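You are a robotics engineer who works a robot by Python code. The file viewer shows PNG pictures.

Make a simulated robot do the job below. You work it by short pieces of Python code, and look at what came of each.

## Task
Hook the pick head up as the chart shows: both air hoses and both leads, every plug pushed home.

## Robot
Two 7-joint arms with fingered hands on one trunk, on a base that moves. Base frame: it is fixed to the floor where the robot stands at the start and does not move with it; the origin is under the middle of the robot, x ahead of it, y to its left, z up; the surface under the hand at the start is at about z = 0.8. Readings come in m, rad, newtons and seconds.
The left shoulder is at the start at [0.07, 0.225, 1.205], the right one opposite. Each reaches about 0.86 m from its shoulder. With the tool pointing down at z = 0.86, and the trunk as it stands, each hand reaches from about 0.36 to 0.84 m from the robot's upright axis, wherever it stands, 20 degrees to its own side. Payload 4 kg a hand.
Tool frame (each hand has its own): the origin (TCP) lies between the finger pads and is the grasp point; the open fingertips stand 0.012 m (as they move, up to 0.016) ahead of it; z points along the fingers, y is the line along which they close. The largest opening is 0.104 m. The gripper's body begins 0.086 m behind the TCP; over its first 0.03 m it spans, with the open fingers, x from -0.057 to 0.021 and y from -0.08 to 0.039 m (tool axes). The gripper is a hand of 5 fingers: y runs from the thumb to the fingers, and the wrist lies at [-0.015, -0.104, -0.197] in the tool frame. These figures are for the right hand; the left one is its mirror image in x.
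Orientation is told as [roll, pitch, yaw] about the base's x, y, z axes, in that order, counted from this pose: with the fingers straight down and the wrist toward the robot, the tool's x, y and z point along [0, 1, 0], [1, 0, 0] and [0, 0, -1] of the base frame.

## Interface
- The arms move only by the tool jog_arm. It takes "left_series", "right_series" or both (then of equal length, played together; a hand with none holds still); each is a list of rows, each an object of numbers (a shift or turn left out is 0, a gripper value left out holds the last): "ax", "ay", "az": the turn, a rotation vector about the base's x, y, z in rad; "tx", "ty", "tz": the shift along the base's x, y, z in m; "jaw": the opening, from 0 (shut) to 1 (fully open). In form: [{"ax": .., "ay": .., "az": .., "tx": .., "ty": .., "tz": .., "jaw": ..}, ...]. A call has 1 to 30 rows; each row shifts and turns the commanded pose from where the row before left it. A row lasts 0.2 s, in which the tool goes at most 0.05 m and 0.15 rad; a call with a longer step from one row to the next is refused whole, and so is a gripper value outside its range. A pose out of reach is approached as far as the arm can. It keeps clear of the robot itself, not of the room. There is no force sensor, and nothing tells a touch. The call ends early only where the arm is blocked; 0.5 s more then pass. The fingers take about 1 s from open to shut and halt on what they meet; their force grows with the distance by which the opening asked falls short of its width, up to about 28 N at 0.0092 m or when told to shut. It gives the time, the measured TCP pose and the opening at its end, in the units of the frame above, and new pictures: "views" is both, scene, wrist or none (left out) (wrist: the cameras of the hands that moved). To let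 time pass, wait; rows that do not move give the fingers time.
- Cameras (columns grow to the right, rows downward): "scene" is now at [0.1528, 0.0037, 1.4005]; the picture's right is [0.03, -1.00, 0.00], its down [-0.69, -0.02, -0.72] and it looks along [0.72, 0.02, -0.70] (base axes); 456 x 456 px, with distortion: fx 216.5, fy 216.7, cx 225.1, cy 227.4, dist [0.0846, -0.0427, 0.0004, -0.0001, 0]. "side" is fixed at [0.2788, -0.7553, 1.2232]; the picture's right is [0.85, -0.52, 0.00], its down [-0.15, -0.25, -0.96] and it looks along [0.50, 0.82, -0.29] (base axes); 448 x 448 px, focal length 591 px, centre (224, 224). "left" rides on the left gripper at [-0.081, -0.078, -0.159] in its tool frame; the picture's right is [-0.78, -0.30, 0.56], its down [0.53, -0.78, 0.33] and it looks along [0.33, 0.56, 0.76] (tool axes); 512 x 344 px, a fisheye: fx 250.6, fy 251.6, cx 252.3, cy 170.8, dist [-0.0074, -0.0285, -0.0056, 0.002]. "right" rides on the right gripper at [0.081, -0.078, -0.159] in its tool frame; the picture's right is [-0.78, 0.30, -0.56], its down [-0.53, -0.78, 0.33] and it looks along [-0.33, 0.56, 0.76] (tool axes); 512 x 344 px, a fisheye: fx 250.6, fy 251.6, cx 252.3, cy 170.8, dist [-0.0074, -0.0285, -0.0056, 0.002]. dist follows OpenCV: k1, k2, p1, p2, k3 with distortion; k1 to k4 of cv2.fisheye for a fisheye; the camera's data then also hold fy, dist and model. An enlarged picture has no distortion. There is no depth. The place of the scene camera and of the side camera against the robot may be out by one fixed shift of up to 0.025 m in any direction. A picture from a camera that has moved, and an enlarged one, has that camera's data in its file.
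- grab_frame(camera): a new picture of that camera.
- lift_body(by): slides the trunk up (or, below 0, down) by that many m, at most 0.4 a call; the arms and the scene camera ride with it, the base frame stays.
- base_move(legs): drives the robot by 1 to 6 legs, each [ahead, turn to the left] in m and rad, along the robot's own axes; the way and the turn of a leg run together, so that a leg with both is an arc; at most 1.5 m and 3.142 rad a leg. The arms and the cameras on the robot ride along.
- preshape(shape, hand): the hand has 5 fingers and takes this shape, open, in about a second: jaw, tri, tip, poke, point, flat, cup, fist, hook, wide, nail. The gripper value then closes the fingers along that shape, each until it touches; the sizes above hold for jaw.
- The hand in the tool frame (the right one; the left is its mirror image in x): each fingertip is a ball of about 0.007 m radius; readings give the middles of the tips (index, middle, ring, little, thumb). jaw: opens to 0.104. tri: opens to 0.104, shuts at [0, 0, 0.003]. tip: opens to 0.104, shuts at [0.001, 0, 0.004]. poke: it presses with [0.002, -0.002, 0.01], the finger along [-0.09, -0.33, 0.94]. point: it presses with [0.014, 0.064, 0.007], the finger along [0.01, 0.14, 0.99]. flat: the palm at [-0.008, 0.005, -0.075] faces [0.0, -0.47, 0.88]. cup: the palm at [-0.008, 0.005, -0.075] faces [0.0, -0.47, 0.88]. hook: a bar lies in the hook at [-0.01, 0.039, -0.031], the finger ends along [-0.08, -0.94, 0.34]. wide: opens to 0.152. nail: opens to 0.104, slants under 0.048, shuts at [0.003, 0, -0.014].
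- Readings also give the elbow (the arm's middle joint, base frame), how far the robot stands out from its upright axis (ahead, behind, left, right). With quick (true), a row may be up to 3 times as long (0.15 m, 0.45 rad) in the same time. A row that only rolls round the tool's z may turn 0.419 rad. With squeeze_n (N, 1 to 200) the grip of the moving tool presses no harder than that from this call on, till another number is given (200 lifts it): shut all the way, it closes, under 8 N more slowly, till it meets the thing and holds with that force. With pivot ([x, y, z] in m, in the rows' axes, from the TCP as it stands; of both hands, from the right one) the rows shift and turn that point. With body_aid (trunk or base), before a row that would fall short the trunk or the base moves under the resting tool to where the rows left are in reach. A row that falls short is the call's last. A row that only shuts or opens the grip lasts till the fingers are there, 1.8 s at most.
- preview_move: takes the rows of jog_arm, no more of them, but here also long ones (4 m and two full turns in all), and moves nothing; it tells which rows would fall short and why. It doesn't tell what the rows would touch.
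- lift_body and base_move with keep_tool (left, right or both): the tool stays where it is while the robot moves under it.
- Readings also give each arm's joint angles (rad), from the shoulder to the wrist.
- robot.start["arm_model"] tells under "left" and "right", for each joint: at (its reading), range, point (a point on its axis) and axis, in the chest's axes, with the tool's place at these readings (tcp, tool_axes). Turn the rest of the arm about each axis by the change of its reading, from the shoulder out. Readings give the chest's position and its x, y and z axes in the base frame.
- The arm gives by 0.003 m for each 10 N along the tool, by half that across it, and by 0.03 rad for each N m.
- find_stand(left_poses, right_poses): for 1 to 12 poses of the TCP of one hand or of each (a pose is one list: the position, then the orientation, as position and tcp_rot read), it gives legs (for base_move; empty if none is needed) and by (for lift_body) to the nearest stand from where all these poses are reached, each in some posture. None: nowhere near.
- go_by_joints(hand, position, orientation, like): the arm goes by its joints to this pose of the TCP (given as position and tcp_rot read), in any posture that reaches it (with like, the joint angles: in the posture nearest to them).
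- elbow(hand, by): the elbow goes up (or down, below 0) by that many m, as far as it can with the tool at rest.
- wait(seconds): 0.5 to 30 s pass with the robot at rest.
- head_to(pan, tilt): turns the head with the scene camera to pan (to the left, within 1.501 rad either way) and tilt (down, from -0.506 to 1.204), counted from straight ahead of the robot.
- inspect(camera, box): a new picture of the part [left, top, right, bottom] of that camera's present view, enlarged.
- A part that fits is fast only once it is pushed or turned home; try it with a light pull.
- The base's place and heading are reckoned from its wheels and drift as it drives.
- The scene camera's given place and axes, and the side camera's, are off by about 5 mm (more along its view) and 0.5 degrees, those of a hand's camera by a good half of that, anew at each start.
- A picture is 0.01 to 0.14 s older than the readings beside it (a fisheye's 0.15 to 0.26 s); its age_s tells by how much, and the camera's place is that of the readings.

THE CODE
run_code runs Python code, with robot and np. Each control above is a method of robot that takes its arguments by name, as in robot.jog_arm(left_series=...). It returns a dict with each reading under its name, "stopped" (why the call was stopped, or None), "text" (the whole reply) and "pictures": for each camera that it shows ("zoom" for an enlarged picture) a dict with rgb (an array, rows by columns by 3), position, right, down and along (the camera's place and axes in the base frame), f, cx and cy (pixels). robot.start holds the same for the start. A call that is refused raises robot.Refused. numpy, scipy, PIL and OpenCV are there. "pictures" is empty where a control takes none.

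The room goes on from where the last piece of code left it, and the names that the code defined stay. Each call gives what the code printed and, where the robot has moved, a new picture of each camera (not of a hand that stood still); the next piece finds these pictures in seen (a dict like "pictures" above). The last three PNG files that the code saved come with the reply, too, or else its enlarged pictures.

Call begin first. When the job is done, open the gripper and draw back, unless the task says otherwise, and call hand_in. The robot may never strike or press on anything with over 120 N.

Request:
begin()

```text
The code runs in /workdir/runs/start0.
time_s: 0.0
left_position: [0.4708, 0.3904, 1.0981]
left_tcp_rot: [0.001, 0.001, 0.0]
left_grip_width: 0.1036
left_shape: jaw
left_fingertips: [[-0.0066, 0.0573, 0.003], [0.0106, 0.0586, 0.0034], [0.0275, 0.0601, -0.0004], [0.0431, 0.0565, -0.0187], [0.0009, -0.0587, 0.0014]]
left_joint angles: [0.552, 1.168, -0.005, 2.084, 1.169, -1.677, 0.475]
left_elbow: [0.1565, 0.5294, 1.1045]
right_position: [0.4953, -0.1203, 1.0796]
right_tcp_rot: [0.001, 0.0, 0.0]
right_grip_width: 0.1035
right_shape: jaw
right_fingertips: [[0.0057, 0.0583, 0.0036], [-0.0111, 0.059, 0.0049], [-0.0283, 0.0591, -0.0002], [-0.0428, 0.0567, -0.0187], [-0.0005, -0.0592, 0.0022]]
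right_joint angles: [1.367, 0.674, -1.082, 2.15, -2.171, 1.806, -1.904]
right_elbow: [0.3358, -0.4178, 1.1602]
trunk travel left (down, up): [-0.7, 0.24]
robot x, y, heading: [-0.0, 0.0015, -0.001]
stands out: [0.571, 0.27, 0.606, 0.492]
chest position: [-0.0008, 0.0002, 1.2054]
chest axes: [[1.0, 0.0, -0.0002], [0.0, 1.0, -0.0001], [0.0002, 0.0001, 1.0]]
head pan, tilt: [0.035, 0.768]
at 0 s; pictures: scene, right, left, side
```

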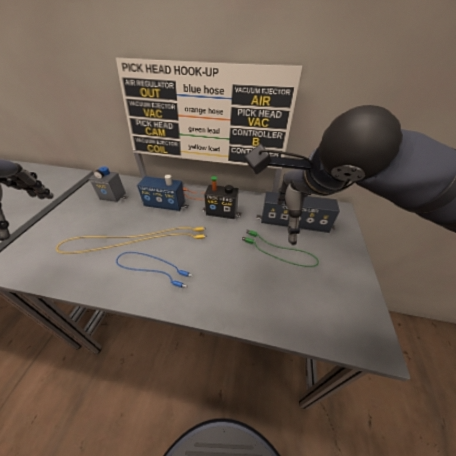

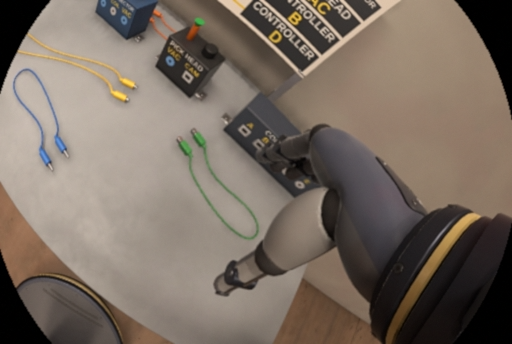

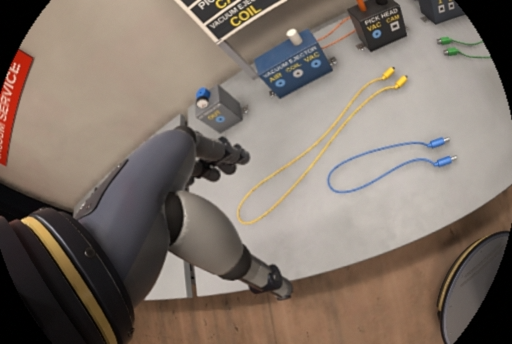

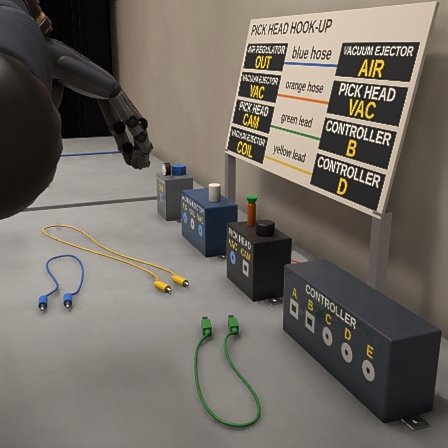

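```python
import json, os
print(os.getcwd())
print(robot.start.keys())
print(robot.start['arm_model'])
for k,v in robot.start['pictures'].items():
    print(k,{a:(b if a!='rgb' else b.shape) for a,b in v.items()})
r=robot.inspect(camera='scene',box=[80,140,240,240])
print(r['text'])
r=robot.inspect(camera='left',box=[230,0,420,110])
r=robot.inspect(camera='side',box=[140,140,330,330])
```

```text
/workdir/runs/start0
dict_keys(['stopped', 'text', 'time_s', 'left_position', 'left_tcp_rot', 'left_grip_width', 'left_shape', 'left_fingertips', 'left_joint angles', 'left_elbow', 'right_position', 'right_tcp_rot', 'right_grip_width', 'right_shape', 'right_fingertips', 'right_joint angles', 'right_elbow', 'trunk travel left (down, up)', 'robot x, y, heading', 'stands out', 'chest position', 'chest axes', 'head pan, tilt', 'pictures', 'arm_model'])
{'left': {'at': [0.5524, 1.16763, -0.00611, 2.0841, 1.1685, -1.67726, 0.47508], 'range': [[-1.15192, 2.96706], [-0.40143, 2.56563], [-2.56563, 2.56563], [0.03491, 2.51327], [-2.86234, 2.86234], [-2.00713, 2.00713], [-3.00197, 3.00197]], 'point': [[0.0698, 0.1549, 0.0001], [0.0698, 0.2249, 0.0001], [0.0902, 0.3159, -0.033], [0.1548, 0.5284, -0.0997], [0.2306, 0.4994, -0.0392], [0.3661, 0.4037, 0.0909], [0.3992, 0.4037, 0.047]], 'axis': [[0.0, -1.0, -0.0001], [0.8512, -0.0001, 0.5249], [-0.2059, -0.9199, 0.3339], [0.4776, -0.3923, -0.7862], [-0.6429, 0.4539, -0.617], [-0.3641, -0.8898, -0.2752], [-0.6018, -0.0008, 0.7987]], 'slides': [False, False, False, False, False, False, False], 'tcp': [0.4706, 0.3888, -0.1064], 'tool_axes': [[-0.0014, 1.0, -0.0001], [1.0, 0.0014, 0.0], [0.0, -0.0001, -1.0]]}, 'right': {'at': [1.36624, 0.67422, -1.0828, 2.14972, -2.17049, 1.80624, -1.90346], 'range': [[-1.15192, 2.96706], [-0.40143, 2.56563], [-2.56563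, 2.56563], [0.03491, 2.51327], [-2.86234, 2.86234], [-2.00713, 2.00713], [-3.00197, 3.00197]], 'point': [[0.0698, -0.1551, 0.0001], [0.0698, -0.2251, 0.0001], [0.1455, -0.2869, -0.0156], [0.3349, -0.4173, -0.0453], [0.3659, -0.3291, -0.0067], [0.3897, -0.1353, 0.0728], [0.4228, -0.1353, 0.0289]], 'axis': [[0.0, -1.0, -0.0001], [-0.2029, 0.0001, -0.9792], [0.7649, -0.6243, -0.1586], [-0.1074, -0.3664, 0.9243], [0.1131, 0.9191, 0.3775], [-0.7547, 0.3265, -0.569], [0.602, 0.0, -0.7985]], 'slides': [False, False, False, False, False, False, False], 'tcp': [0.4942, -0.1203, -0.1244], 'tool_axes': [[0.0, 1.0, -0.0001], [1.0, 0.0001, 0.0002], [0.0002, -0.0001, -1.0]]}}
scene {'position': array([0.1528, 0.0037, 1.4005]), 'right': array([ 3.420e-02, -9.994e-01,  1.000e-04]), 'down': array([-0.6947, -0.0238, -0.7189]), 'along': array([ 0.7185,  0.0245, -0.6951]), 'f': 216.5, 'cx': 225.1, 'cy': 227.4, 'fy': 216.7, 'dist': array([ 0.0846, -0.0427,  0.0004, -0.0001,  0.    ]), 'model': 'radial', 'age_s': 0.015, 'rgb': (456, 456, 3)}
right {'position': array([ 0.4164, -0.0406,  1.2392]), 'right': array([ 0.2959, -0.7762,  0.5567]), 'down': array([-0.7775, -0.5343, -0.3316]), 'along': array([ 0.5548, -0.3347, -0.7616]), 'f': 250.6, 'cx': 252.3, 'cy': 170.8, 'fy': 251.6, 'dist': array([-0.0074, -0.0285, -0.0056,  0.002 ]), 'model': 'fisheye', 'age_s': 0.19, 'rgb': (344, 512, 3)}
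left {'position': array([0.3943, 0.3087, 1.2574]), 'right': array([-0.2946, -0.7772, -0.556 ]), 'down': array([-0.7788,  0.5325, -0.3316]), 'along': array([ 0.5538,  0.3353, -0.7621]), 'f': 250.6, 'cx': 252.3, 'cy': 170.8, 'fy': 251.6, 'dist': array([-0.0074, -0.0285, -0.0056,  0.002 ]), 'model': 'fisheye', 'age_s': 0.168, 'rgb': (344, 512, 3)}
side {'position': array([ 0.2788, -0.7553,  1.2232]), 'right': array([ 0.8524, -0.5229,  0.    ]), 'down': array([-0.1504, -0.2452, -0.9577]), 'along': array([ 0.5008,  0.8163, -0.2877]), 'f': 591.3, 'cx': 224.0, 'cy': 224.0, 'age_s': 0.047, 'rgb': (448, 448, 3)}
2.92 times; it has an f, cx and cy of its own
at 0 s; pictures: 002_zoom.png, 003_zoom.png, 004_zoom.png
```

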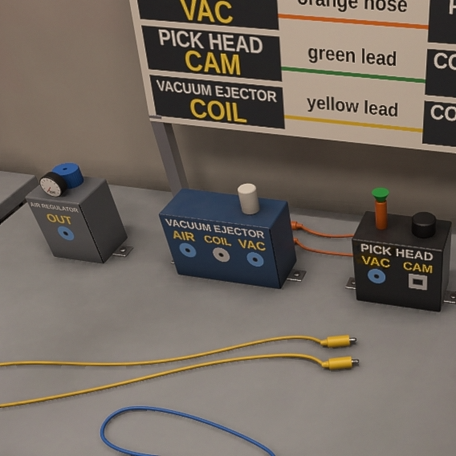

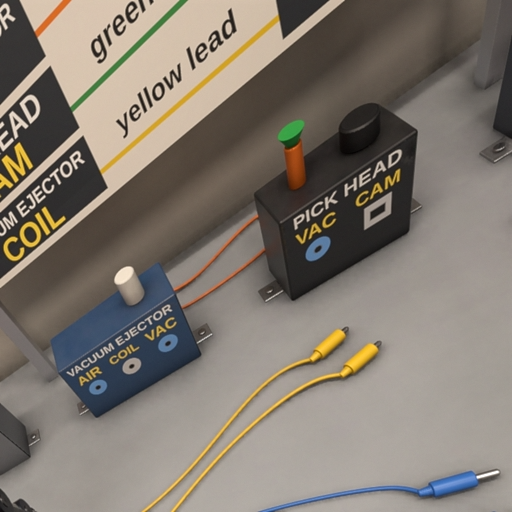

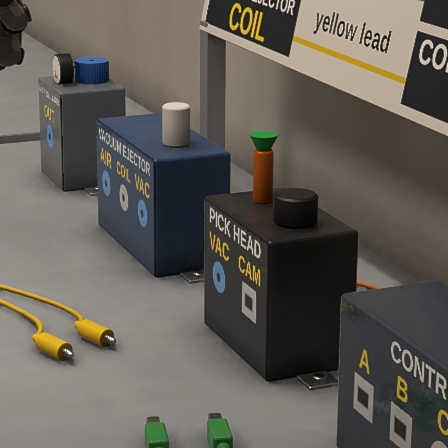

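```python
import cv2
from PIL import Image, ImageDraw
from scipy.spatial.transform import Rotation as Rot
np.set_printoptions(precision=4,suppress=True)
def camK(c):
    return np.array([[c['f'],0,c['cx']],[0,c.get('fy',c['f']),c['cy']],[0,0,1.]])
def camR(c):
    return np.array([c['right'],c['down'],c['along']]).T
def ray(c,uv):
    p=np.array(uv,float).reshape(1,1,2)
    m=c.get('model')
    if m=='fisheye':
        n=cv2.fisheye.undistortPoints(p,camK(c),np.array(c['dist'],float)).ravel()
    elif m=='radial':
        n=cv2.undistortPoints(p,camK(c),np.array(c['dist'],float)).ravel()
    else:
        n=np.array([(uv[0]-c['cx'])/c['f'],(uv[1]-c['cy'])/c.get('fy',c['f'])])
    d=camR(c)@np.array([n[0],n[1],1.])
    return np.array(c['position'],float),d/np.linalg.norm(d)
def proj(c,P):
    P=np.array(P,float).reshape(-1,3)
    q=(P-c['position'])@camR(c)
    m=c.get('model')
    if m=='fisheye':
        uv,_=cv2.fisheye.projectPoints(q.reshape(-1,1,3),np.zeros(3),np.zeros(3),camK(c),np.array(c['dist'],float))
    else:
        uv,_=cv2.projectPoints(q,np.zeros(3),np.zeros(3),camK(c),np.array(c['dist'],float) if m=='radial' else np.zeros(5))
    return uv.reshape(-1,2).squeeze()
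def onz(c,uv,z):
    o,d=ray(c,uv); return o+d*(z-o[2])/d[2]
def tri(obs):
    A=np.zeros((3,3));b=np.zeros(3);rs=[]
    for c,uv in obs:
        o,d=ray(c,uv);M=np.eye(3)-np.outer(d,d);A+=M;b+=M@o;rs.append((o,M))
    P=np.linalg.solve(A,b)
    return P,np.array([np.linalg.norm(M@(P-o)) for o,M in rs])
S0=robot.start['pictures']
print(r['pictures']['zoom'].keys())
zs=robot.inspect(camera='scene',box=[80,140,240,240])['pictures']['zoom']
zl=robot.inspect(camera='left',box=[230,0,420,110])['pictures']['zoom']
zd=robot.inspect(camera='side',box=[140,140,330,330])['pictures']['zoom']
for n,a,b,c in [('OUT',(66,233),None,(50,136)),('AIR',(187,250),(98,386),(106,183)),('COIL',(221,255),(131,366),(124,198)),('VAC',(255,260),(168,343),(142,213)),('PVAC',(376,276),(318,249),(219,277)),('CAM',(418,282),(377,210),(249,302)),('ytip1',(355,341),(346,330),(112,343)),('ytip2',(357,363),(379,344),(71,357))]:
    obs=[(zs,a),(zd,c)]+([(zl,b)] if b else [])
    print(n,*tri(obs))
print(os.listdir('.'))
```

```text
dict_keys(['position', 'right', 'down', 'along', 'f', 'cx', 'cy', 'age_s', 'rgb'])
OUT [0.8873 0.5262 0.8713] [0.005 0.005]
AIR [0.8483 0.3368 0.87  ] [0.0091 0.0018 0.0083]
COIL [0.8416 0.2897 0.8681] [0.0086 0.0013 0.0084]
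VAC [0.8325 0.2411 0.8681] [0.0081 0.0011 0.0084]
PVAC [0.8063 0.0756 0.8657] [0.0083 0.0005 0.0087]
CAM [0.7978 0.0206 0.8652] [0.0076 0.0004 0.0076]
ytip1 [0.7284 0.0991 0.8222] [0.0069 0.0011 0.0059]
ytip2 [0.6908 0.0924 0.8218] [0.0061 0.0011 0.0052]
['now.json', '.link', '.new', '.mark', '.shown', 'printed.txt', 'pics']
at 0 s; pictures: 005_zoom.png, 006_zoom.png, 007_zoom.png
```

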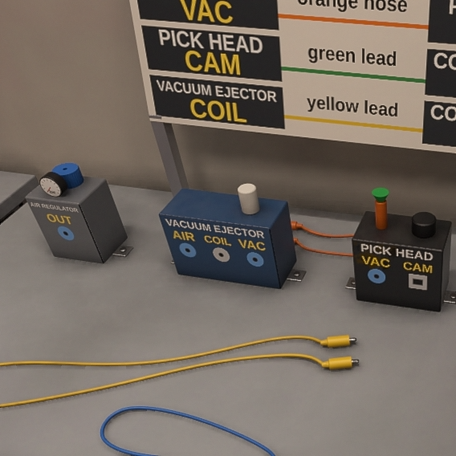

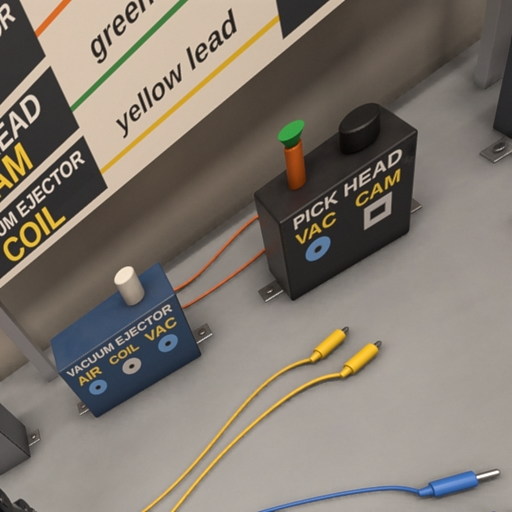

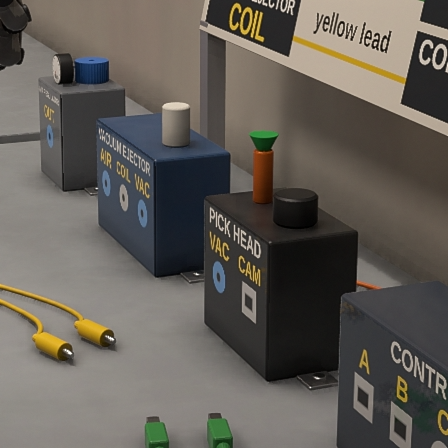

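```python
import time
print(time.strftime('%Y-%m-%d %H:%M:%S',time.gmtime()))
c=S0['scene']
for n,uv in [('fr',(410,377)),('fl',(0,285)),('fm',(225,335)),('br',(365,200)),('bl',(95,172))]:
    print(n,onz(c,uv,0.81))
for n,uv in [('legR',(302,408)),('legL',(98,352)),('base',(222,420))]:
    print(n,onz(c,uv,0.0),onz(c,uv,0.25))
for sh in ['tri','tip','nail','jaw']:
    r=robot.preshape(shape=sh,hand='right')
    print(sh,'open',r['right_fingertips'],r['right_grip_width'])
    r=robot.jog_arm(right_series=[{'jaw':0.13}])
    print(sh,'0.13',r['right_fingertips'],r['right_grip_width'])
    im=robot.grab_frame(camera='right')['pictures']['right']['rgb']
    im2=robot.grab_frame(camera='left')['pictures']['left']['rgb']
    Image.fromarray(im).resize((1024,688),Image.LANCZOS).save(f'sh_{sh}.png') if sh!='jaw' else None
    r=robot.jog_arm(right_series=[{'jaw':1}])
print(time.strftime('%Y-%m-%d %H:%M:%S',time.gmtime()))
```

```text
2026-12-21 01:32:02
fr [ 0.2972 -0.4051  0.81  ]
fl [0.494  0.6864 0.81  ]
fm [0.3672 0.0112 0.81  ]
br [ 0.9567 -0.5817  0.81  ]
bl [1.1499 0.7074 0.81  ]
legR [ 0.3443 -0.3665  0.    ] [ 0.3101 -0.3004  0.25  ]
legL [0.555  0.7427 0.    ] [0.4832 0.6108 0.25  ]
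base [0.2858 0.0228 0.    ] [0.2621 0.0194 0.25  ]
tri open [[0.0083, 0.0578, 0.0026], [-0.0095, 0.0584, 0.0037], [-0.0254, -0.0077, -0.0496], [-0.0374, -0.0093, -0.055], [-0.0005, -0.0592, 0.0022]] 0.1021
tri 0.13 [[0.0077, 0.0093, 0.0029], [-0.0086, 0.0095, 0.0018], [-0.0246, -0.0065, -0.0571], [-0.0358, -0.0083, -0.0644], [0.001, -0.0074, 0.0015]] 0.014
tip open [[-0.0001, 0.0589, 0.0018], [-0.0091, -0.0045, -0.0433], [-0.0248, -0.0064, -0.0558], [-0.0373, -0.0088, -0.0625], [0.0002, -0.0593, 0.0024]] 0.0983
tip 0.13 [[0.0003, 0.0122, 0.003], [-0.0089, -0.0036, -0.0471], [-0.0256, -0.0072, -0.0541], [-0.0373, -0.0088, -0.0625], [0.0002, -0.0137, 0.0031]] 0.0125
nail open [[-0.0005, 0.0588, 0.0018], [-0.0089, -0.0036, -0.0471], [-0.0256, -0.0072, -0.0541], [-0.0373, -0.0088, -0.0625], [-0.0003, -0.0597, 0.0014]] 0.0994
nail 0.13 [[0.0033, 0.0129, -0.0141], [-0.0089, -0.0036, -0.0471], [-0.0251, -0.0084, -0.0549], [-0.0356, -0.0072, -0.0616], [0.0027, -0.0137, -0.0144]] 0.0133
jaw open [[0.0055, 0.0588, 0.0033], [-0.0122, 0.0511, 0.0034], [-0.029, 0.0532, 0.0027], [-0.0431, 0.045, -0.0134], [0.0002, -0.0598, 0.0019]] 0.097
jaw 0.13 [[0.006, 0.0098, 0.0034], [-0.0107, 0.0127, 0.0032], [-0.0279, 0.0145, -0.0008], [-0.0425, 0.0159, -0.0116], [0.001, -0.0095, 0.0014]] 0.0126
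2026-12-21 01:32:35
at 26 s; pictures: scene, right, side, sh_tri.png, sh_tip.png, sh_nail.png
```

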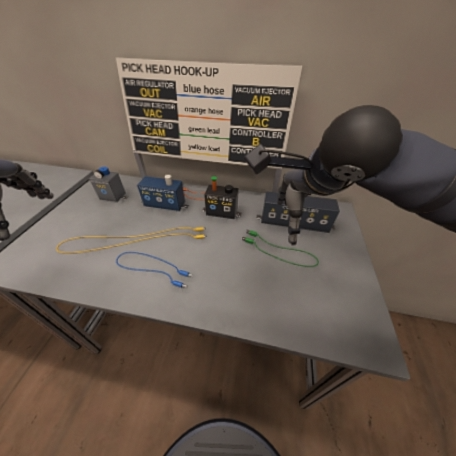

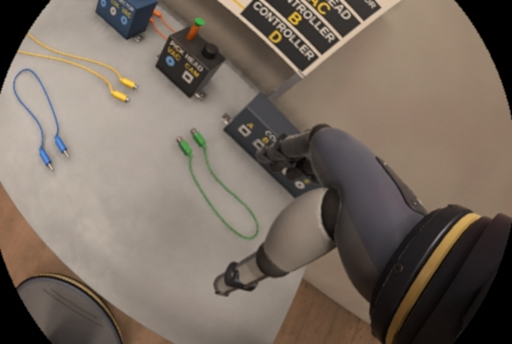

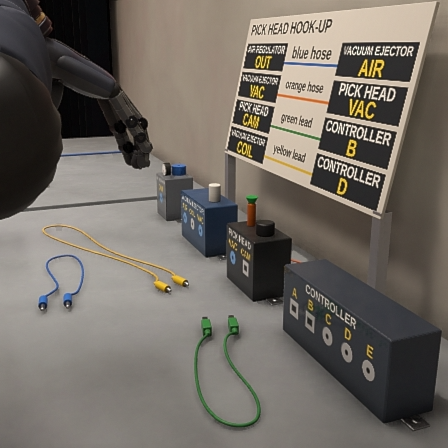

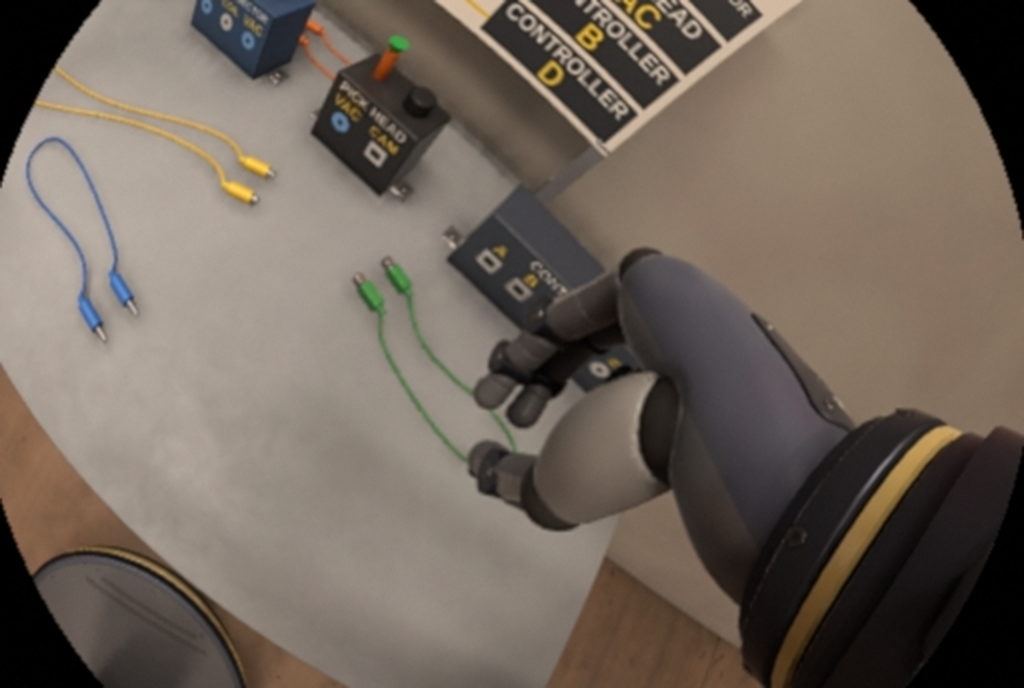

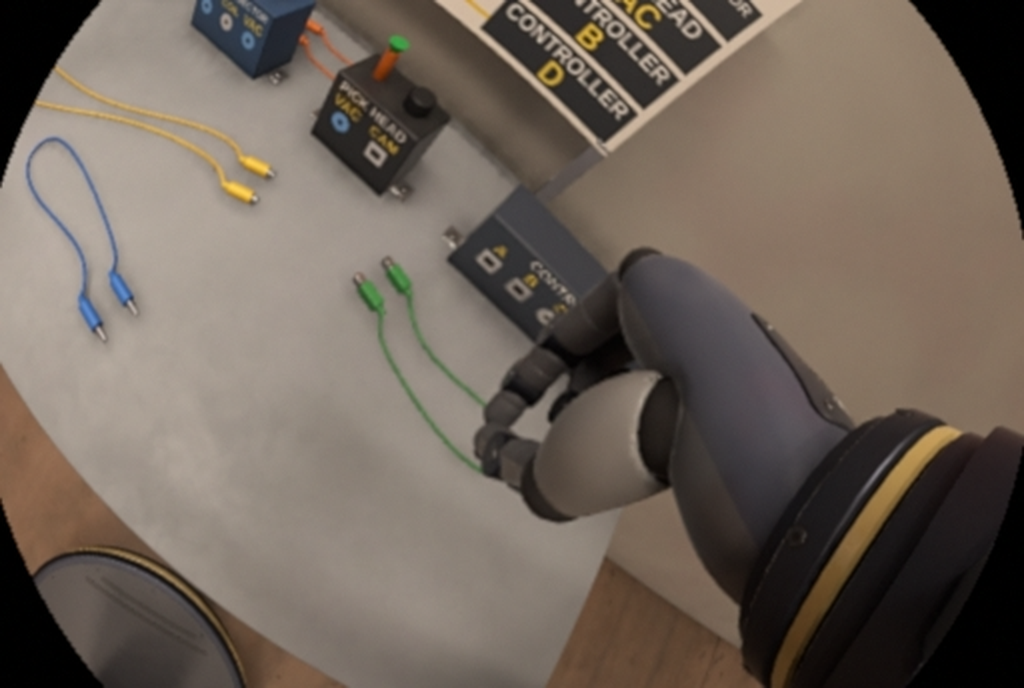

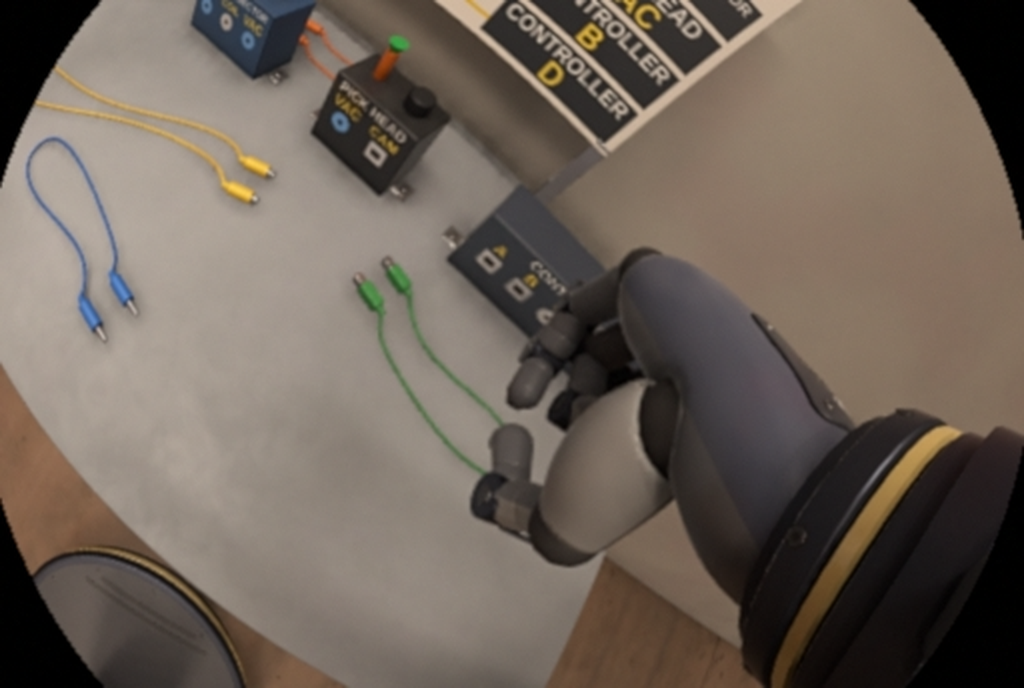

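```python
R0=np.array([[0,1,0],[1,0,0],[0,0,-1.]]).T
def rpy2R(rpy): return Rot.from_euler('xyz',rpy).as_matrix()@R0
def R2rpy(R): return Rot.from_matrix(R@R0.T).as_euler('xyz')
ST={'r':r}
def upd(r):
    if 'left_position' in r: ST['r']=r
    if r.get('stopped'): print('STOPPED:',r['stopped'])
    return r
def pose(h):
    r=ST['r']; return np.array(r[h+'_position']),rpy2R(r[h+'_tcp_rot'])
AM=robot.start['arm_model']
def fk(h,q,full=False):
    m=AM[h];R=np.eye(3);t=np.zeros(3);pts=[];axs=[]
    for i in range(7):
        a=np.array(m['axis'][i]);a=a/np.linalg.norm(a);p=np.array(m['point'][i])
        pts.append(R@p+t);axs.append(R@a)
        Ri=Rot.from_rotvec(a*(q[i]-m['at'][i])).as_matrix()
        t=R@(p-Ri@p)+t;R=R@Ri
    P=R@np.array(m['tcp'])+t;RR=R@np.array(m['tool_axes']).T
    return (P,RR,np.array(pts),np.array(axs)) if full else (P,RR)
from scipy.optimize import least_squares
def chest():
    r=ST['r'];return np.array(r['chest position']),np.array(r['chest axes']).T
def ik(h,P,R,q0,ch=None,w=0.003):
    cp,cR=ch or chest()
    Pl=cR.T@(P-cp);Rl=cR.T@R
    rg=np.array(AM[h]['range']);lo=rg[:,0]+0.05;hi=rg[:,1]-0.05
    q0=np.clip(q0,lo+1e-3,hi-1e-3)
    def f(q):
        p,RR=fk(h,q)
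        return np.r_[p-Pl,0.3*Rot.from_matrix(RR@Rl.T).as_rotvec(),w*(q-q0)]
    s=least_squares(f,q0,bounds=(lo,hi),max_nfev=60)
    return s.x,np.linalg.norm(s.fun[:6])
for n,a,b in [('chartTR',(302,65),(437,1)),('chartTL',(116,57),(250,16))]:
    print(n,*tri([(S0['scene'],a),(S0['side'],b)]))
print('chartBL',*tri([(S0['scene'],(133,152)),(S0['side'],(226,149)),(S0['left'],(217,44))]))
print('chartBR',*tri([(S0['side'],(383,216)),(S0['right'],(301,78))]))
for n,uv in [('o1',(297,226)),('o2',(295,242))]: print(n,onz(zs,uv,0.82))
for n,uv in [('b1',(184,273)),('b2',(177,284)),('g1',(252,233)),('g2',(248,240))]: print(n,onz(S0['scene'],uv,0.82))
for n,uv in [('b1',(61,145)),('b2',(45,157)),('g1',(199,138)),('g2',(186,147)),('y1',(128,83)),('y2',(120,96))]: print('R',n,onz(S0['right'],uv,0.82))
for n,a,b in [('b1',(61,145),(437,143)),('b2',(45,157),(444,162)),('g1',(199,138),(447,41)),('g2',(186,147),(452,52)),('y1',(128,83),(388,73)),('y2',(120,96),(401,81))]: print('LR',n,*tri([(S0['right'],a),(S0['left'],b)]))
```

```text
chartTR [ 0.956  -0.1918  1.2836] [0.003 0.003]
chartTL [1.0479 0.3882 1.2886] [0.0015 0.0015]
chartBL [0.9896 0.4012 0.9912] [0.0089 0.0061 0.0143]
chartBR [ 0.887  -0.1863  0.9856] [0.0088 0.0088]
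o1 [1.     0.2182 0.82  ]
o2 [0.9564 0.2141 0.82  ]
b1 [0.542  0.1465 0.82  ]
b2 [0.5028 0.1607 0.82  ]
g1 [ 0.7261 -0.0777  0.82  ]
g2 [ 0.6899 -0.0613  0.82  ]
R b1 [0.5375 0.1254 0.82  ]
R b2 [0.502  0.1381 0.82  ]
R g1 [ 0.7134 -0.088   0.82  ]
R g2 [ 0.6781 -0.0747  0.82  ]
R y1 [0.7257 0.1033 0.82  ]
R y2 [0.6888 0.0959 0.82  ]
LR b1 [0.5421 0.1348 0.7954] [0.0025 0.0025]
LR b2 [0.5035 0.1473 0.7975] [0.003 0.003]
LR g1 [ 0.7159 -0.089   0.8087] [0.0045 0.0045]
LR g2 [ 0.6881 -0.0764  0.7977] [0.0034 0.0034]
LR y1 [0.7408 0.1108 0.7972] [0.0014 0.0014]
LR y2 [0.7014 0.1027 0.7985] [0.0011 0.0011]
at 26 s; pictures: none, as the robot has not moved
```

```python
CMD={}
def rows_to(P0,Ra,P1,Rb,step=0.03,astep=0.1,n=None):
    rv=Rot.from_matrix(Rb@Ra.T).as_rotvec();d=np.array(P1)-P0
    n=n or int(max(1,np.ceil(np.linalg.norm(d)/step),np.ceil(np.linalg.norm(rv)/astep)))
    return [dict(tx=float(d[0]/n),ty=float(d[1]/n),tz=float(d[2]/n),ax=float(rv[0]/n),ay=float(rv[1]/n),az=float(rv[2]/n)) for _ in range(n)]
def play(h,rows,**kw):
    r=None
    for i in range(0,len(rows),30):
        r=upd(robot.jog_arm(**{h+'_series':rows[i:i+30]},**kw))
        if r.get('stopped'): break
    return r
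def show(h):
    r=ST['r'];print(h,'P',r[h+'_position'],'rpy',np.degrees(r[h+'_tcp_rot']).round(1),'w',r[h+'_grip_width'],'q',r[h+'_joint angles'],'elb',r[h+'_elbow'])
def goto(h,P=None,R=None,step=0.03,astep=0.1,quiet=False,**kw):
    P0,Ra=pose(h)
    P=P0 if P is None else np.array(P,float);R=Ra if R is None else R
    r=play(h,rows_to(P0,Ra,P,R,step,astep),**kw)
    if not quiet: show(h)
    return r
def prev(h,P,R):
    P0,Ra=pose(h)
    r=robot.preview_move(**{h+'_series':rows_to(P0,Ra,P,R,0.05,0.15)[:30]});print(r['text'])
r=upd(robot.head_to(pan=0,tilt=1.2))
print(r['text'])
c=r['pictures']['scene']
Image.fromarray(c['rgb']).resize((912,912),Image.LANCZOS).save('down.png')
print({k:v for k,v in c.items() if k!='rgb'})
```

```text
time_s: 28.9
left_position: [0.4708, 0.3904, 1.0981]
left_tcp_rot: [0.001, 0.001, 0.0]
left_grip_width: 0.1036
left_shape: jaw
left_fingertips: [[-0.0066, 0.0573, 0.003], [0.0106, 0.0586, 0.0034], [0.0275, 0.0601, -0.0004], [0.0431, 0.0565, -0.0187], [0.0009, -0.0587, 0.0014]]
left_joint angles: [0.553, 1.168, -0.005, 2.084, 1.169, -1.677, 0.475]
left_elbow: [0.1565, 0.5294, 1.1045]
right_position: [0.4953, -0.1203, 1.0796]
right_tcp_rot: [0.001, 0.0, 0.0]
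right_grip_width: 0.097
right_shape: jaw
right_fingertips: [[0.0061, 0.0588, 0.0032], [-0.0105, 0.0592, 0.004], [-0.0278, 0.0582, -0.0001], [-0.0424, 0.0571, -0.0189], [-0.0002, -0.06, 0.0021]]
right_joint angles: [1.367, 0.674, -1.082, 2.15, -2.171, 1.806, -1.904]
right_elbow: [0.3358, -0.4178, 1.1602]
trunk travel left (down, up): [-0.7, 0.24]
robot x, y, heading: [-0.0, 0.0015, -0.001]
stands out: [0.571, 0.27, 0.606, 0.492]
chest position: [-0.0008, 0.0002, 1.2054]
chest axes: [[1.0, 0.0, -0.0002], [0.0, 1.0, -0.0001], [0.0002, 0.0001, 1.0]]
head pan, tilt: [0.0, 1.201]
{'position': array([0.1163, 0.0002, 1.3634]), 'right': array([ 0.0004, -1.    ,  0.0001]), 'down': array([-0.9326, -0.0004, -0.3608]), 'along': array([ 0.3608,  0.0001, -0.9326]), 'f': 216.5, 'cx': 225.1, 'cy': 227.4, 'fy': 216.7, 'dist': array([ 0.0846, -0.0427,  0.0004, -0.0001,  0.    ]), 'model': 'radial', 'age_s': 0.045}
at 29 s; pictures: scene, side, down.png
```

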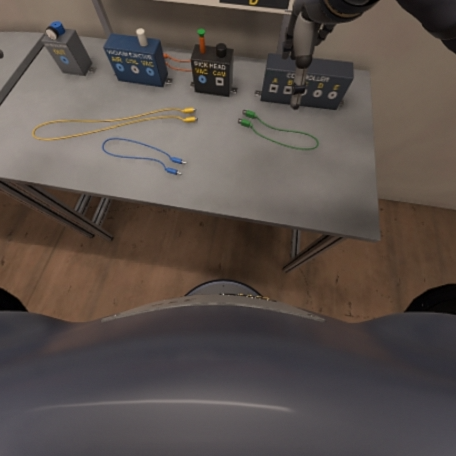

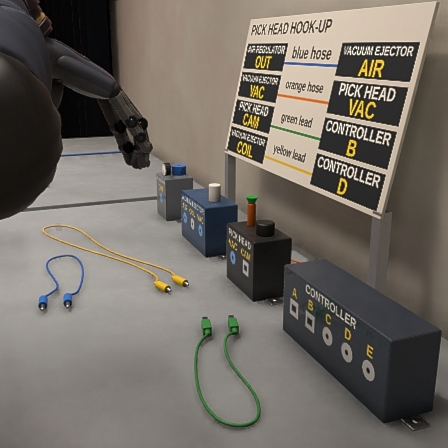

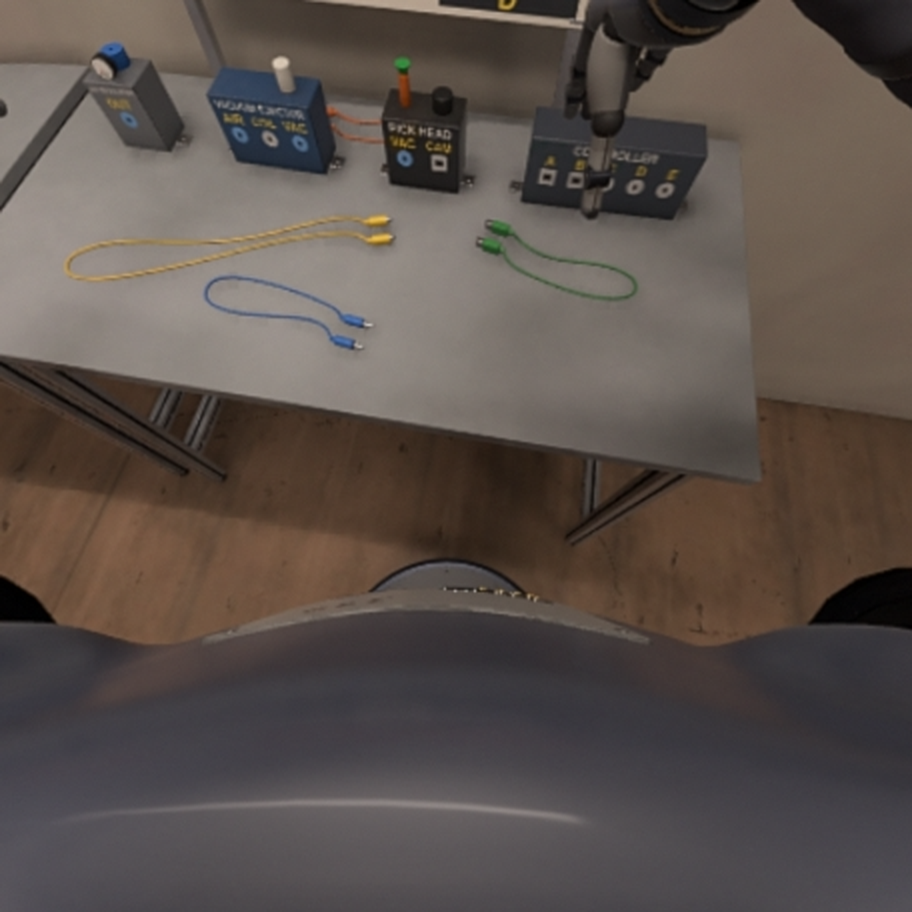

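```python
UP=np.array([0,0,1.])
def dirv(deg): a=np.radians(deg);return np.array([np.cos(a),np.sin(a),0])
def Rg(phi,s,th=0,roll=0):
    a=dirv(phi);t=np.radians(th)
    x=s*(a*np.cos(t)+UP*np.sin(t));z=-UP*np.cos(t)+a*np.sin(t)
    R=np.array([x,np.cross(z,x),z]).T
    return Rot.from_rotvec(a*np.radians(roll)).as_matrix()@R
def track(h,P1,R1,ch,q0=None,n=8):
    q=np.array(AM[h]['at']) if q0 is None else q0
    p,R=fk(h,q);cp,cR=ch;p=cR@p+cp;R=cR@R
    rv=Rot.from_matrix(R1@R.T).as_rotvec()
    for k in range(1,n+1):
        q,e=ik(h,p+(P1-p)*k/n,Rot.from_rotvec(rv*k/n).as_matrix()@R,q,ch)
    return q,e
def mkch(x,y,yaw,z=1.205): return np.array([x,y,z]),Rot.from_euler('z',yaw,degrees=True).as_matrix()
socks={'OUT':(0.887,0.526),'AIR':(0.848,0.337),'VAC':(0.8325,0.241),'PVAC':(0.806,0.076),'CAM':(0.798,0.02),'B':(0.77,-0.2),'D':(0.75,-0.3)}
ch=mkch(0.18,0.0,0,1.2)
for n,(x,y) in socks.items():
    P=np.array([x-0.02,y,0.85])
    for h,s in [('right',1),('right',-1),('left',-1),('left',1)]:
        q,e=track(h,P,Rg(-10,s,15),ch)
        el=fk(h,q,True)[2][3]+ch[0]
        print(n,h,s,'err %.3f'%e,q.round(2),el.round(2))
```

```text
OUT right 1 err 0.386 [ 1.28 -0.35 -1.57  0.9  -2.22  1.37 -0.15] [ 0.54 -0.09  1.11]
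OUT right -1 err 0.256 [ 1.26 -0.35 -1.71  0.82 -2.3   0.37 -2.95] [ 0.54 -0.09  1.1 ]
OUT left -1 err 0.000 [ 0.85  0.55 -0.36  0.87  0.05 -1.27  1.44] [0.48 0.39 1.03]
OUT left 1 err 0.081 [ 1.25  0.61 -0.48  0.12  1.27 -1.53 -2.43] [0.52 0.41 1.13]
AIR right 1 err 0.233 [ 1.28 -0.35 -1.57  0.85 -2.23  1.61 -0.18] [ 0.54 -0.09  1.11]
AIR right -1 err 0.107 [ 1.4  -0.35 -1.99  0.81 -1.98  0.39 -2.95] [ 0.55 -0.09  1.14]
AIR left -1 err 0.000 [ 0.69  0.4  -0.5   1.36 -0.06 -1.69  1.73] [0.46 0.35 0.97]
AIR left 1 err 0.000 [ 1.02  0.52 -0.48  0.62  1.36 -1.58 -2.01] [0.51 0.38 1.06]
VAC right 1 err 0.158 [ 1.27 -0.35 -1.57  0.8  -2.25  1.72 -0.22] [ 0.54 -0.09  1.11]
VAC right -1 err 0.059 [ 1.6  -0.35 -2.37  0.92 -1.59  0.22 -2.95] [ 0.56 -0.1   1.19]
VAC left -1 err 0.000 [ 0.7   0.27 -0.62  1.41 -0.12 -1.83  1.85] [0.47 0.3  0.96]
VAC left 1 err 0.000 [ 0.87  0.5  -0.53  1.01  1.38 -1.49 -1.7 ] [0.49 0.37 1.02]
PVAC right 1 err 0.035 [ 1.25 -0.35 -1.57  0.64 -2.3   1.85 -0.34] [ 0.54 -0.09  1.1 ]
PVAC right -1 err 0.024 [ 1.79 -0.04 -2.52  1.35 -1.62  0.03 -2.95] [ 0.57 -0.2   1.26]
PVAC left -1 err 0.000 [ 1.04  0.13 -1.29  1.27  0.4  -1.94  2.42] [0.54 0.25 1.04]
PVAC left 1 err 0.000 [ 0.83  0.34 -0.71  1.25  1.27 -1.33 -1.34] [0.49 0.32 1.  ]
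CAM right 1 err 0.000 [ 1.26 -0.32 -1.62  0.61 -2.27  1.86 -0.37] [ 0.54 -0.1   1.11]
CAM right -1 err 0.019 [ 1.81  0.11 -2.52  1.46 -1.73  0.02 -2.95] [ 0.57 -0.25  1.26]
CAM left -1 err 0.000 [ 1.12 -0.01 -1.41  1.15  0.51 -1.92  2.53] [0.55 0.2  1.06]
CAM left 1 err 0.000 [ 0.85  0.26 -0.78  1.25  1.22 -1.28 -1.24] [0.5 0.3 1. ]
B right 1 err 0.000 [ 1.21  0.43 -1.55  1.47 -2.32  1.95 -0.3 ] [ 0.54 -0.34  1.09]
B right -1 err 0.048 [ 1.81  0.72 -2.52  1.75 -2.23  0.03 -2.95] [ 0.5  -0.43  1.25]
B left -1 err 0.080 [ 1.2  -0.35 -1.57  0.93  0.71 -1.79  2.71] [0.53 0.09 1.09]
B left 1 err 0.000 [ 0.99 -0.22 -0.98  0.87  1.06 -1.08 -1.05] [0.52 0.14 1.03]
D right 1 err 0.000 [ 1.06  0.69 -1.36  1.64 -2.48  1.95 -0.46] [ 0.48 -0.42  1.07]
D right -1 err 0.068 [ 1.72  0.94 -2.52  1.58 -2.81 -0.29 -2.57] [ 0.45 -0.49  1.22]
D left -1 err 0.152 [ 1.19 -0.35 -1.57  1.04  0.72 -1.73  2.79] [0.53 0.09 1.09]
D left 1 err 0.024 [ 1.23 -0.35 -1.56  0.71  1.57 -0.73 -0.9 ] [0.54 0.09 1.1 ]
at 29 s; pictures: none, as the robot has not moved
```

```python
r=upd(robot.head_to(pan=0.15,tilt=0.85))
P,R=pose('left')
R1=Rot.from_euler('z',-55,degrees=True).as_matrix()@R
prev('left',P,R1)
goto('left',P,R1)
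def grab(cam,name=None,scale=2):
    c=robot.grab_frame(camera=cam)['pictures'][cam]
    if name:
        im=Image.fromarray(c['rgb']);im.resize((im.width*scale,im.height*scale),Image.LANCZOS).save(name)
    return c
cL=grab('left','l.png')
```

```text
every row is in reach
left fingertips at the last pose, as now bent (base frame): [[0.499, 0.338, 1.095], [0.514, 0.347, 1.094], [0.528, 0.356, 1.098], [0.539, 0.367, 1.117], [0.437, 0.437, 1.096]]
left P [0.4721, 0.3899, 1.0981] rpy [  0.1  -0.2 -55.1] w 0.1036 q [0.689, 1.096, -0.061, 1.728, 1.656, -1.74, -0.555] elb [0.1835, 0.5182, 1.1036]
at 35 s; pictures: scene, left, side, l.png
```

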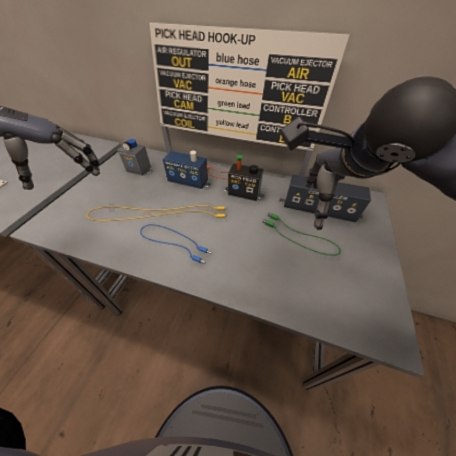

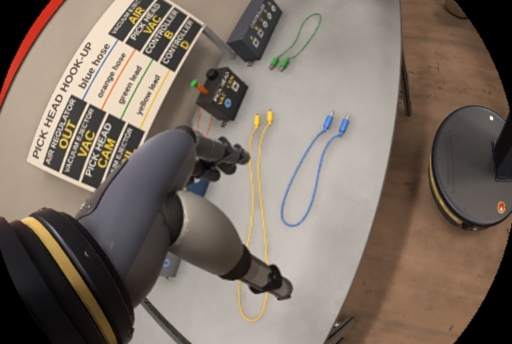

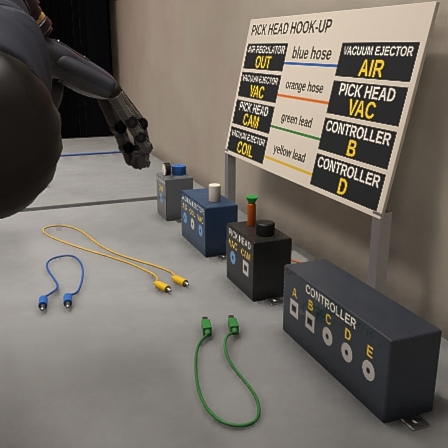

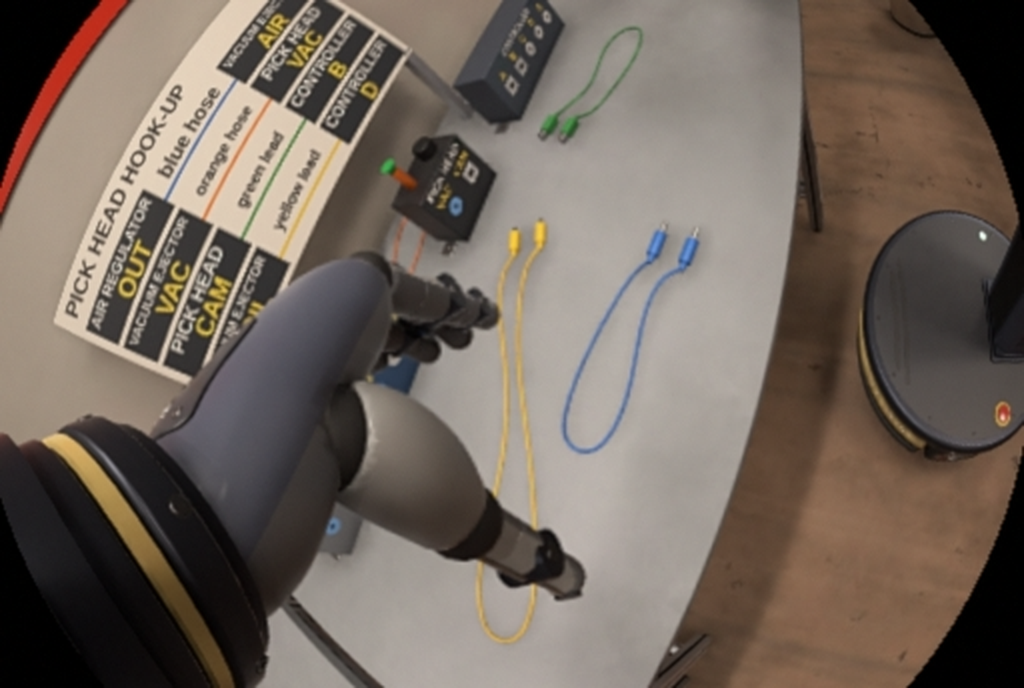

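```python
r=upd(robot.base_move(legs=[[0.16,0]]))
print(r['text'])
def zoom(cam,P=None,half=None,box=None,name=None,base=None):
    if box is None:
        c=base or robot.grab_frame(camera=cam)['pictures'][cam]
        u,v=proj(c,P);H,W=c['rgb'].shape[:2]
        u=np.clip(u,half,W-half);v=np.clip(v,half,H-half)
        box=[int(round(u-half)),int(round(v-half)),int(round(u+half)),int(round(v+half))]
    z=robot.inspect(camera=cam,box=box)['pictures']['zoom']
    if name: Image.fromarray(z['rgb']).save(name)
    return z
z1=zoom('scene',[0.52,0.14,0.80],38,name='a.png')
z2=zoom('scene',[0.70,-0.08,0.80],38,name='b.png')
z3=zoom('scene',[0.95,0.15,0.82],60,name='c.png')
```

```text
time_s: 39.2
left_position: [0.6358, 0.3876, 1.0967]
left_tcp_rot: [0.0, -0.002, -0.958]
left_grip_width: 0.1036
left_shape: jaw
left_fingertips: [[-0.0066, 0.0573, 0.003], [0.0106, 0.0586, 0.0034], [0.0275, 0.0601, -0.0004], [0.0431, 0.0565, -0.0187], [0.0009, -0.0587, 0.0014]]
left_joint angles: [0.688, 1.098, -0.059, 1.731, 1.656, -1.738, -0.552]
left_elbow: [0.3435, 0.5177, 1.1019]
right_position: [0.6596, -0.1217, 1.0794]
right_tcp_rot: [0.001, 0.001, 0.0]
right_grip_width: 0.097
right_shape: jaw
right_fingertips: [[0.0061, 0.0588, 0.0032], [-0.0105, 0.0592, 0.004], [-0.0278, 0.0582, -0.0001], [-0.0424, 0.0571, -0.0189], [-0.0002, -0.06, 0.0021]]
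right_joint angles: [1.365, 0.674, -1.086, 2.15, -2.173, 1.805, -1.902]
right_elbow: [0.5007, -0.4173, 1.1592]
trunk travel left (down, up): [-0.701, 0.239]
robot x, y, heading: [0.1585, -0.0033, 0.0]
stands out: [0.573, 0.27, 0.589, 0.492]
chest position: [0.1657, -0.0012, 1.2057]
chest axes: [[1.0, -0.0006, -0.0017], [0.0006, 1.0, -0.0002], [0.0017, 0.0002, 1.0]]
head pan, tilt: [0.148, 0.848]
at 41 s; pictures: scene, right, left, side, a.png, b.png, c.png
```

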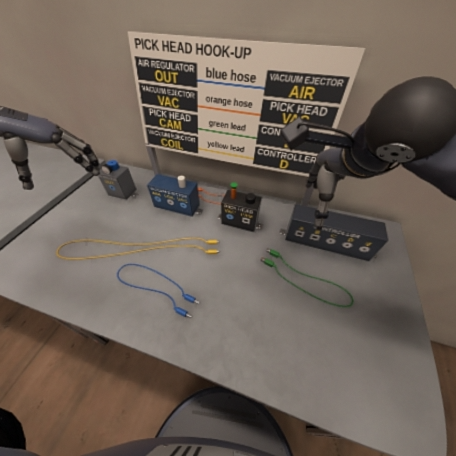

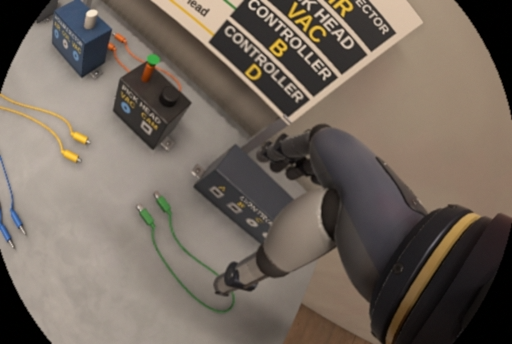

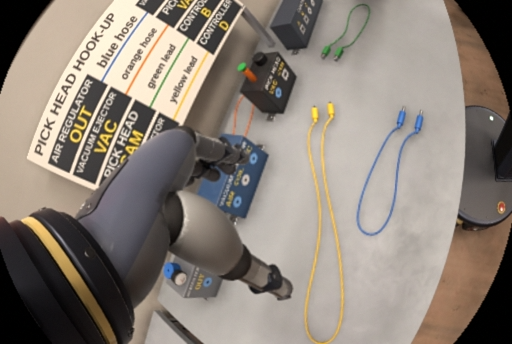

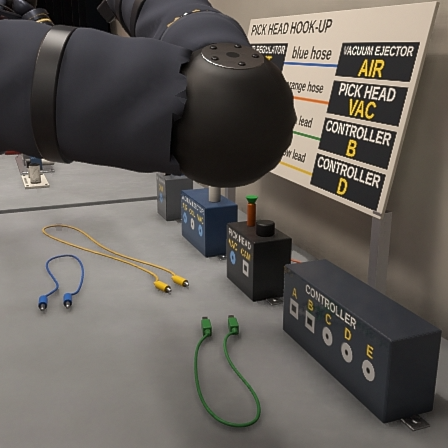

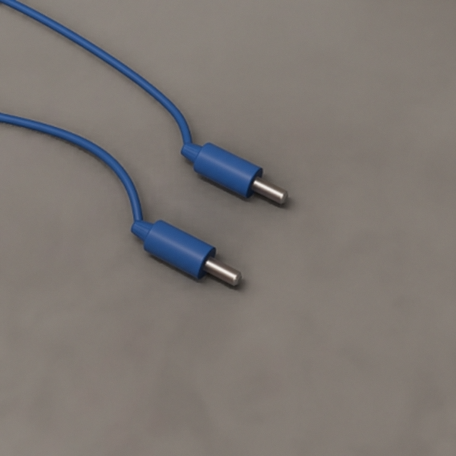

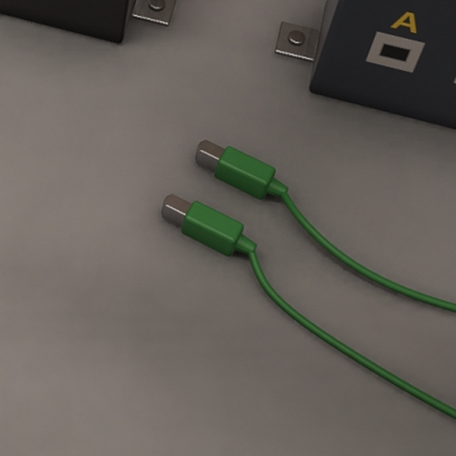

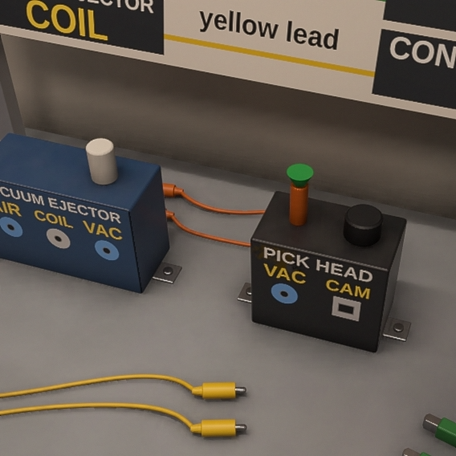

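```python
upd(robot.preshape(shape='tri',hand='left'));upd(robot.preshape(shape='tri',hand='right'))
upd(robot.jog_arm(left_series=[{'jaw':0.25}],right_series=[{'jaw':0.25}]))
# right hand back and to the right
prev('right',np.array([0.62,-0.25,1.08]),R0)
goto('right',[0.62,-0.25,1.08],R0)
Rl=Rot.from_euler('z',10,degrees=True).as_matrix()@Rot.from_euler('y',-30,degrees=True).as_matrix()@R0
prev('left',np.array([0.70,0.42,0.96]),Rl)
goto('left',[0.70,0.42,0.96],Rl)
cL=grab('left','l.png')
z1=zoom('left',[0.845,0.29,0.85],60,name='a.png',base=cL)
```

```text
every row is in reach
right fingertips at the last pose, as now bent (base frame): [[0.64, -0.241, 1.077], [0.64, -0.259, 1.076], [0.613, -0.275, 1.135], [0.611, -0.286, 1.142], [0.599, -0.25, 1.077]]
right P [0.6206, -0.2515, 1.0791] rpy [ 0.1 -0.1  0. ] w 0.0272 q [1.253, 1.162, -0.935, 2.318, -2.007, 1.595, -2.11] elb [0.3759, -0.5218, 1.1716]
every row is in reach
left fingertips at the last pose, as now bent (base frame): [[0.721, 0.415, 0.967], [0.717, 0.433, 0.967], [0.663, 0.44, 1.005], [0.657, 0.45, 1.01], [0.684, 0.418, 0.947]]
left P [0.7006, 0.4208, 0.9593] rpy [  0.3 -30.   10.1] w 0.0245 q [-0.035, 0.524, 0.326, 2.1, 0.403, -0.997, 0.188] elb [0.2406, 0.3933, 0.9226]
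at 52 s; pictures: scene, right, left, side, l.png, a.png
```

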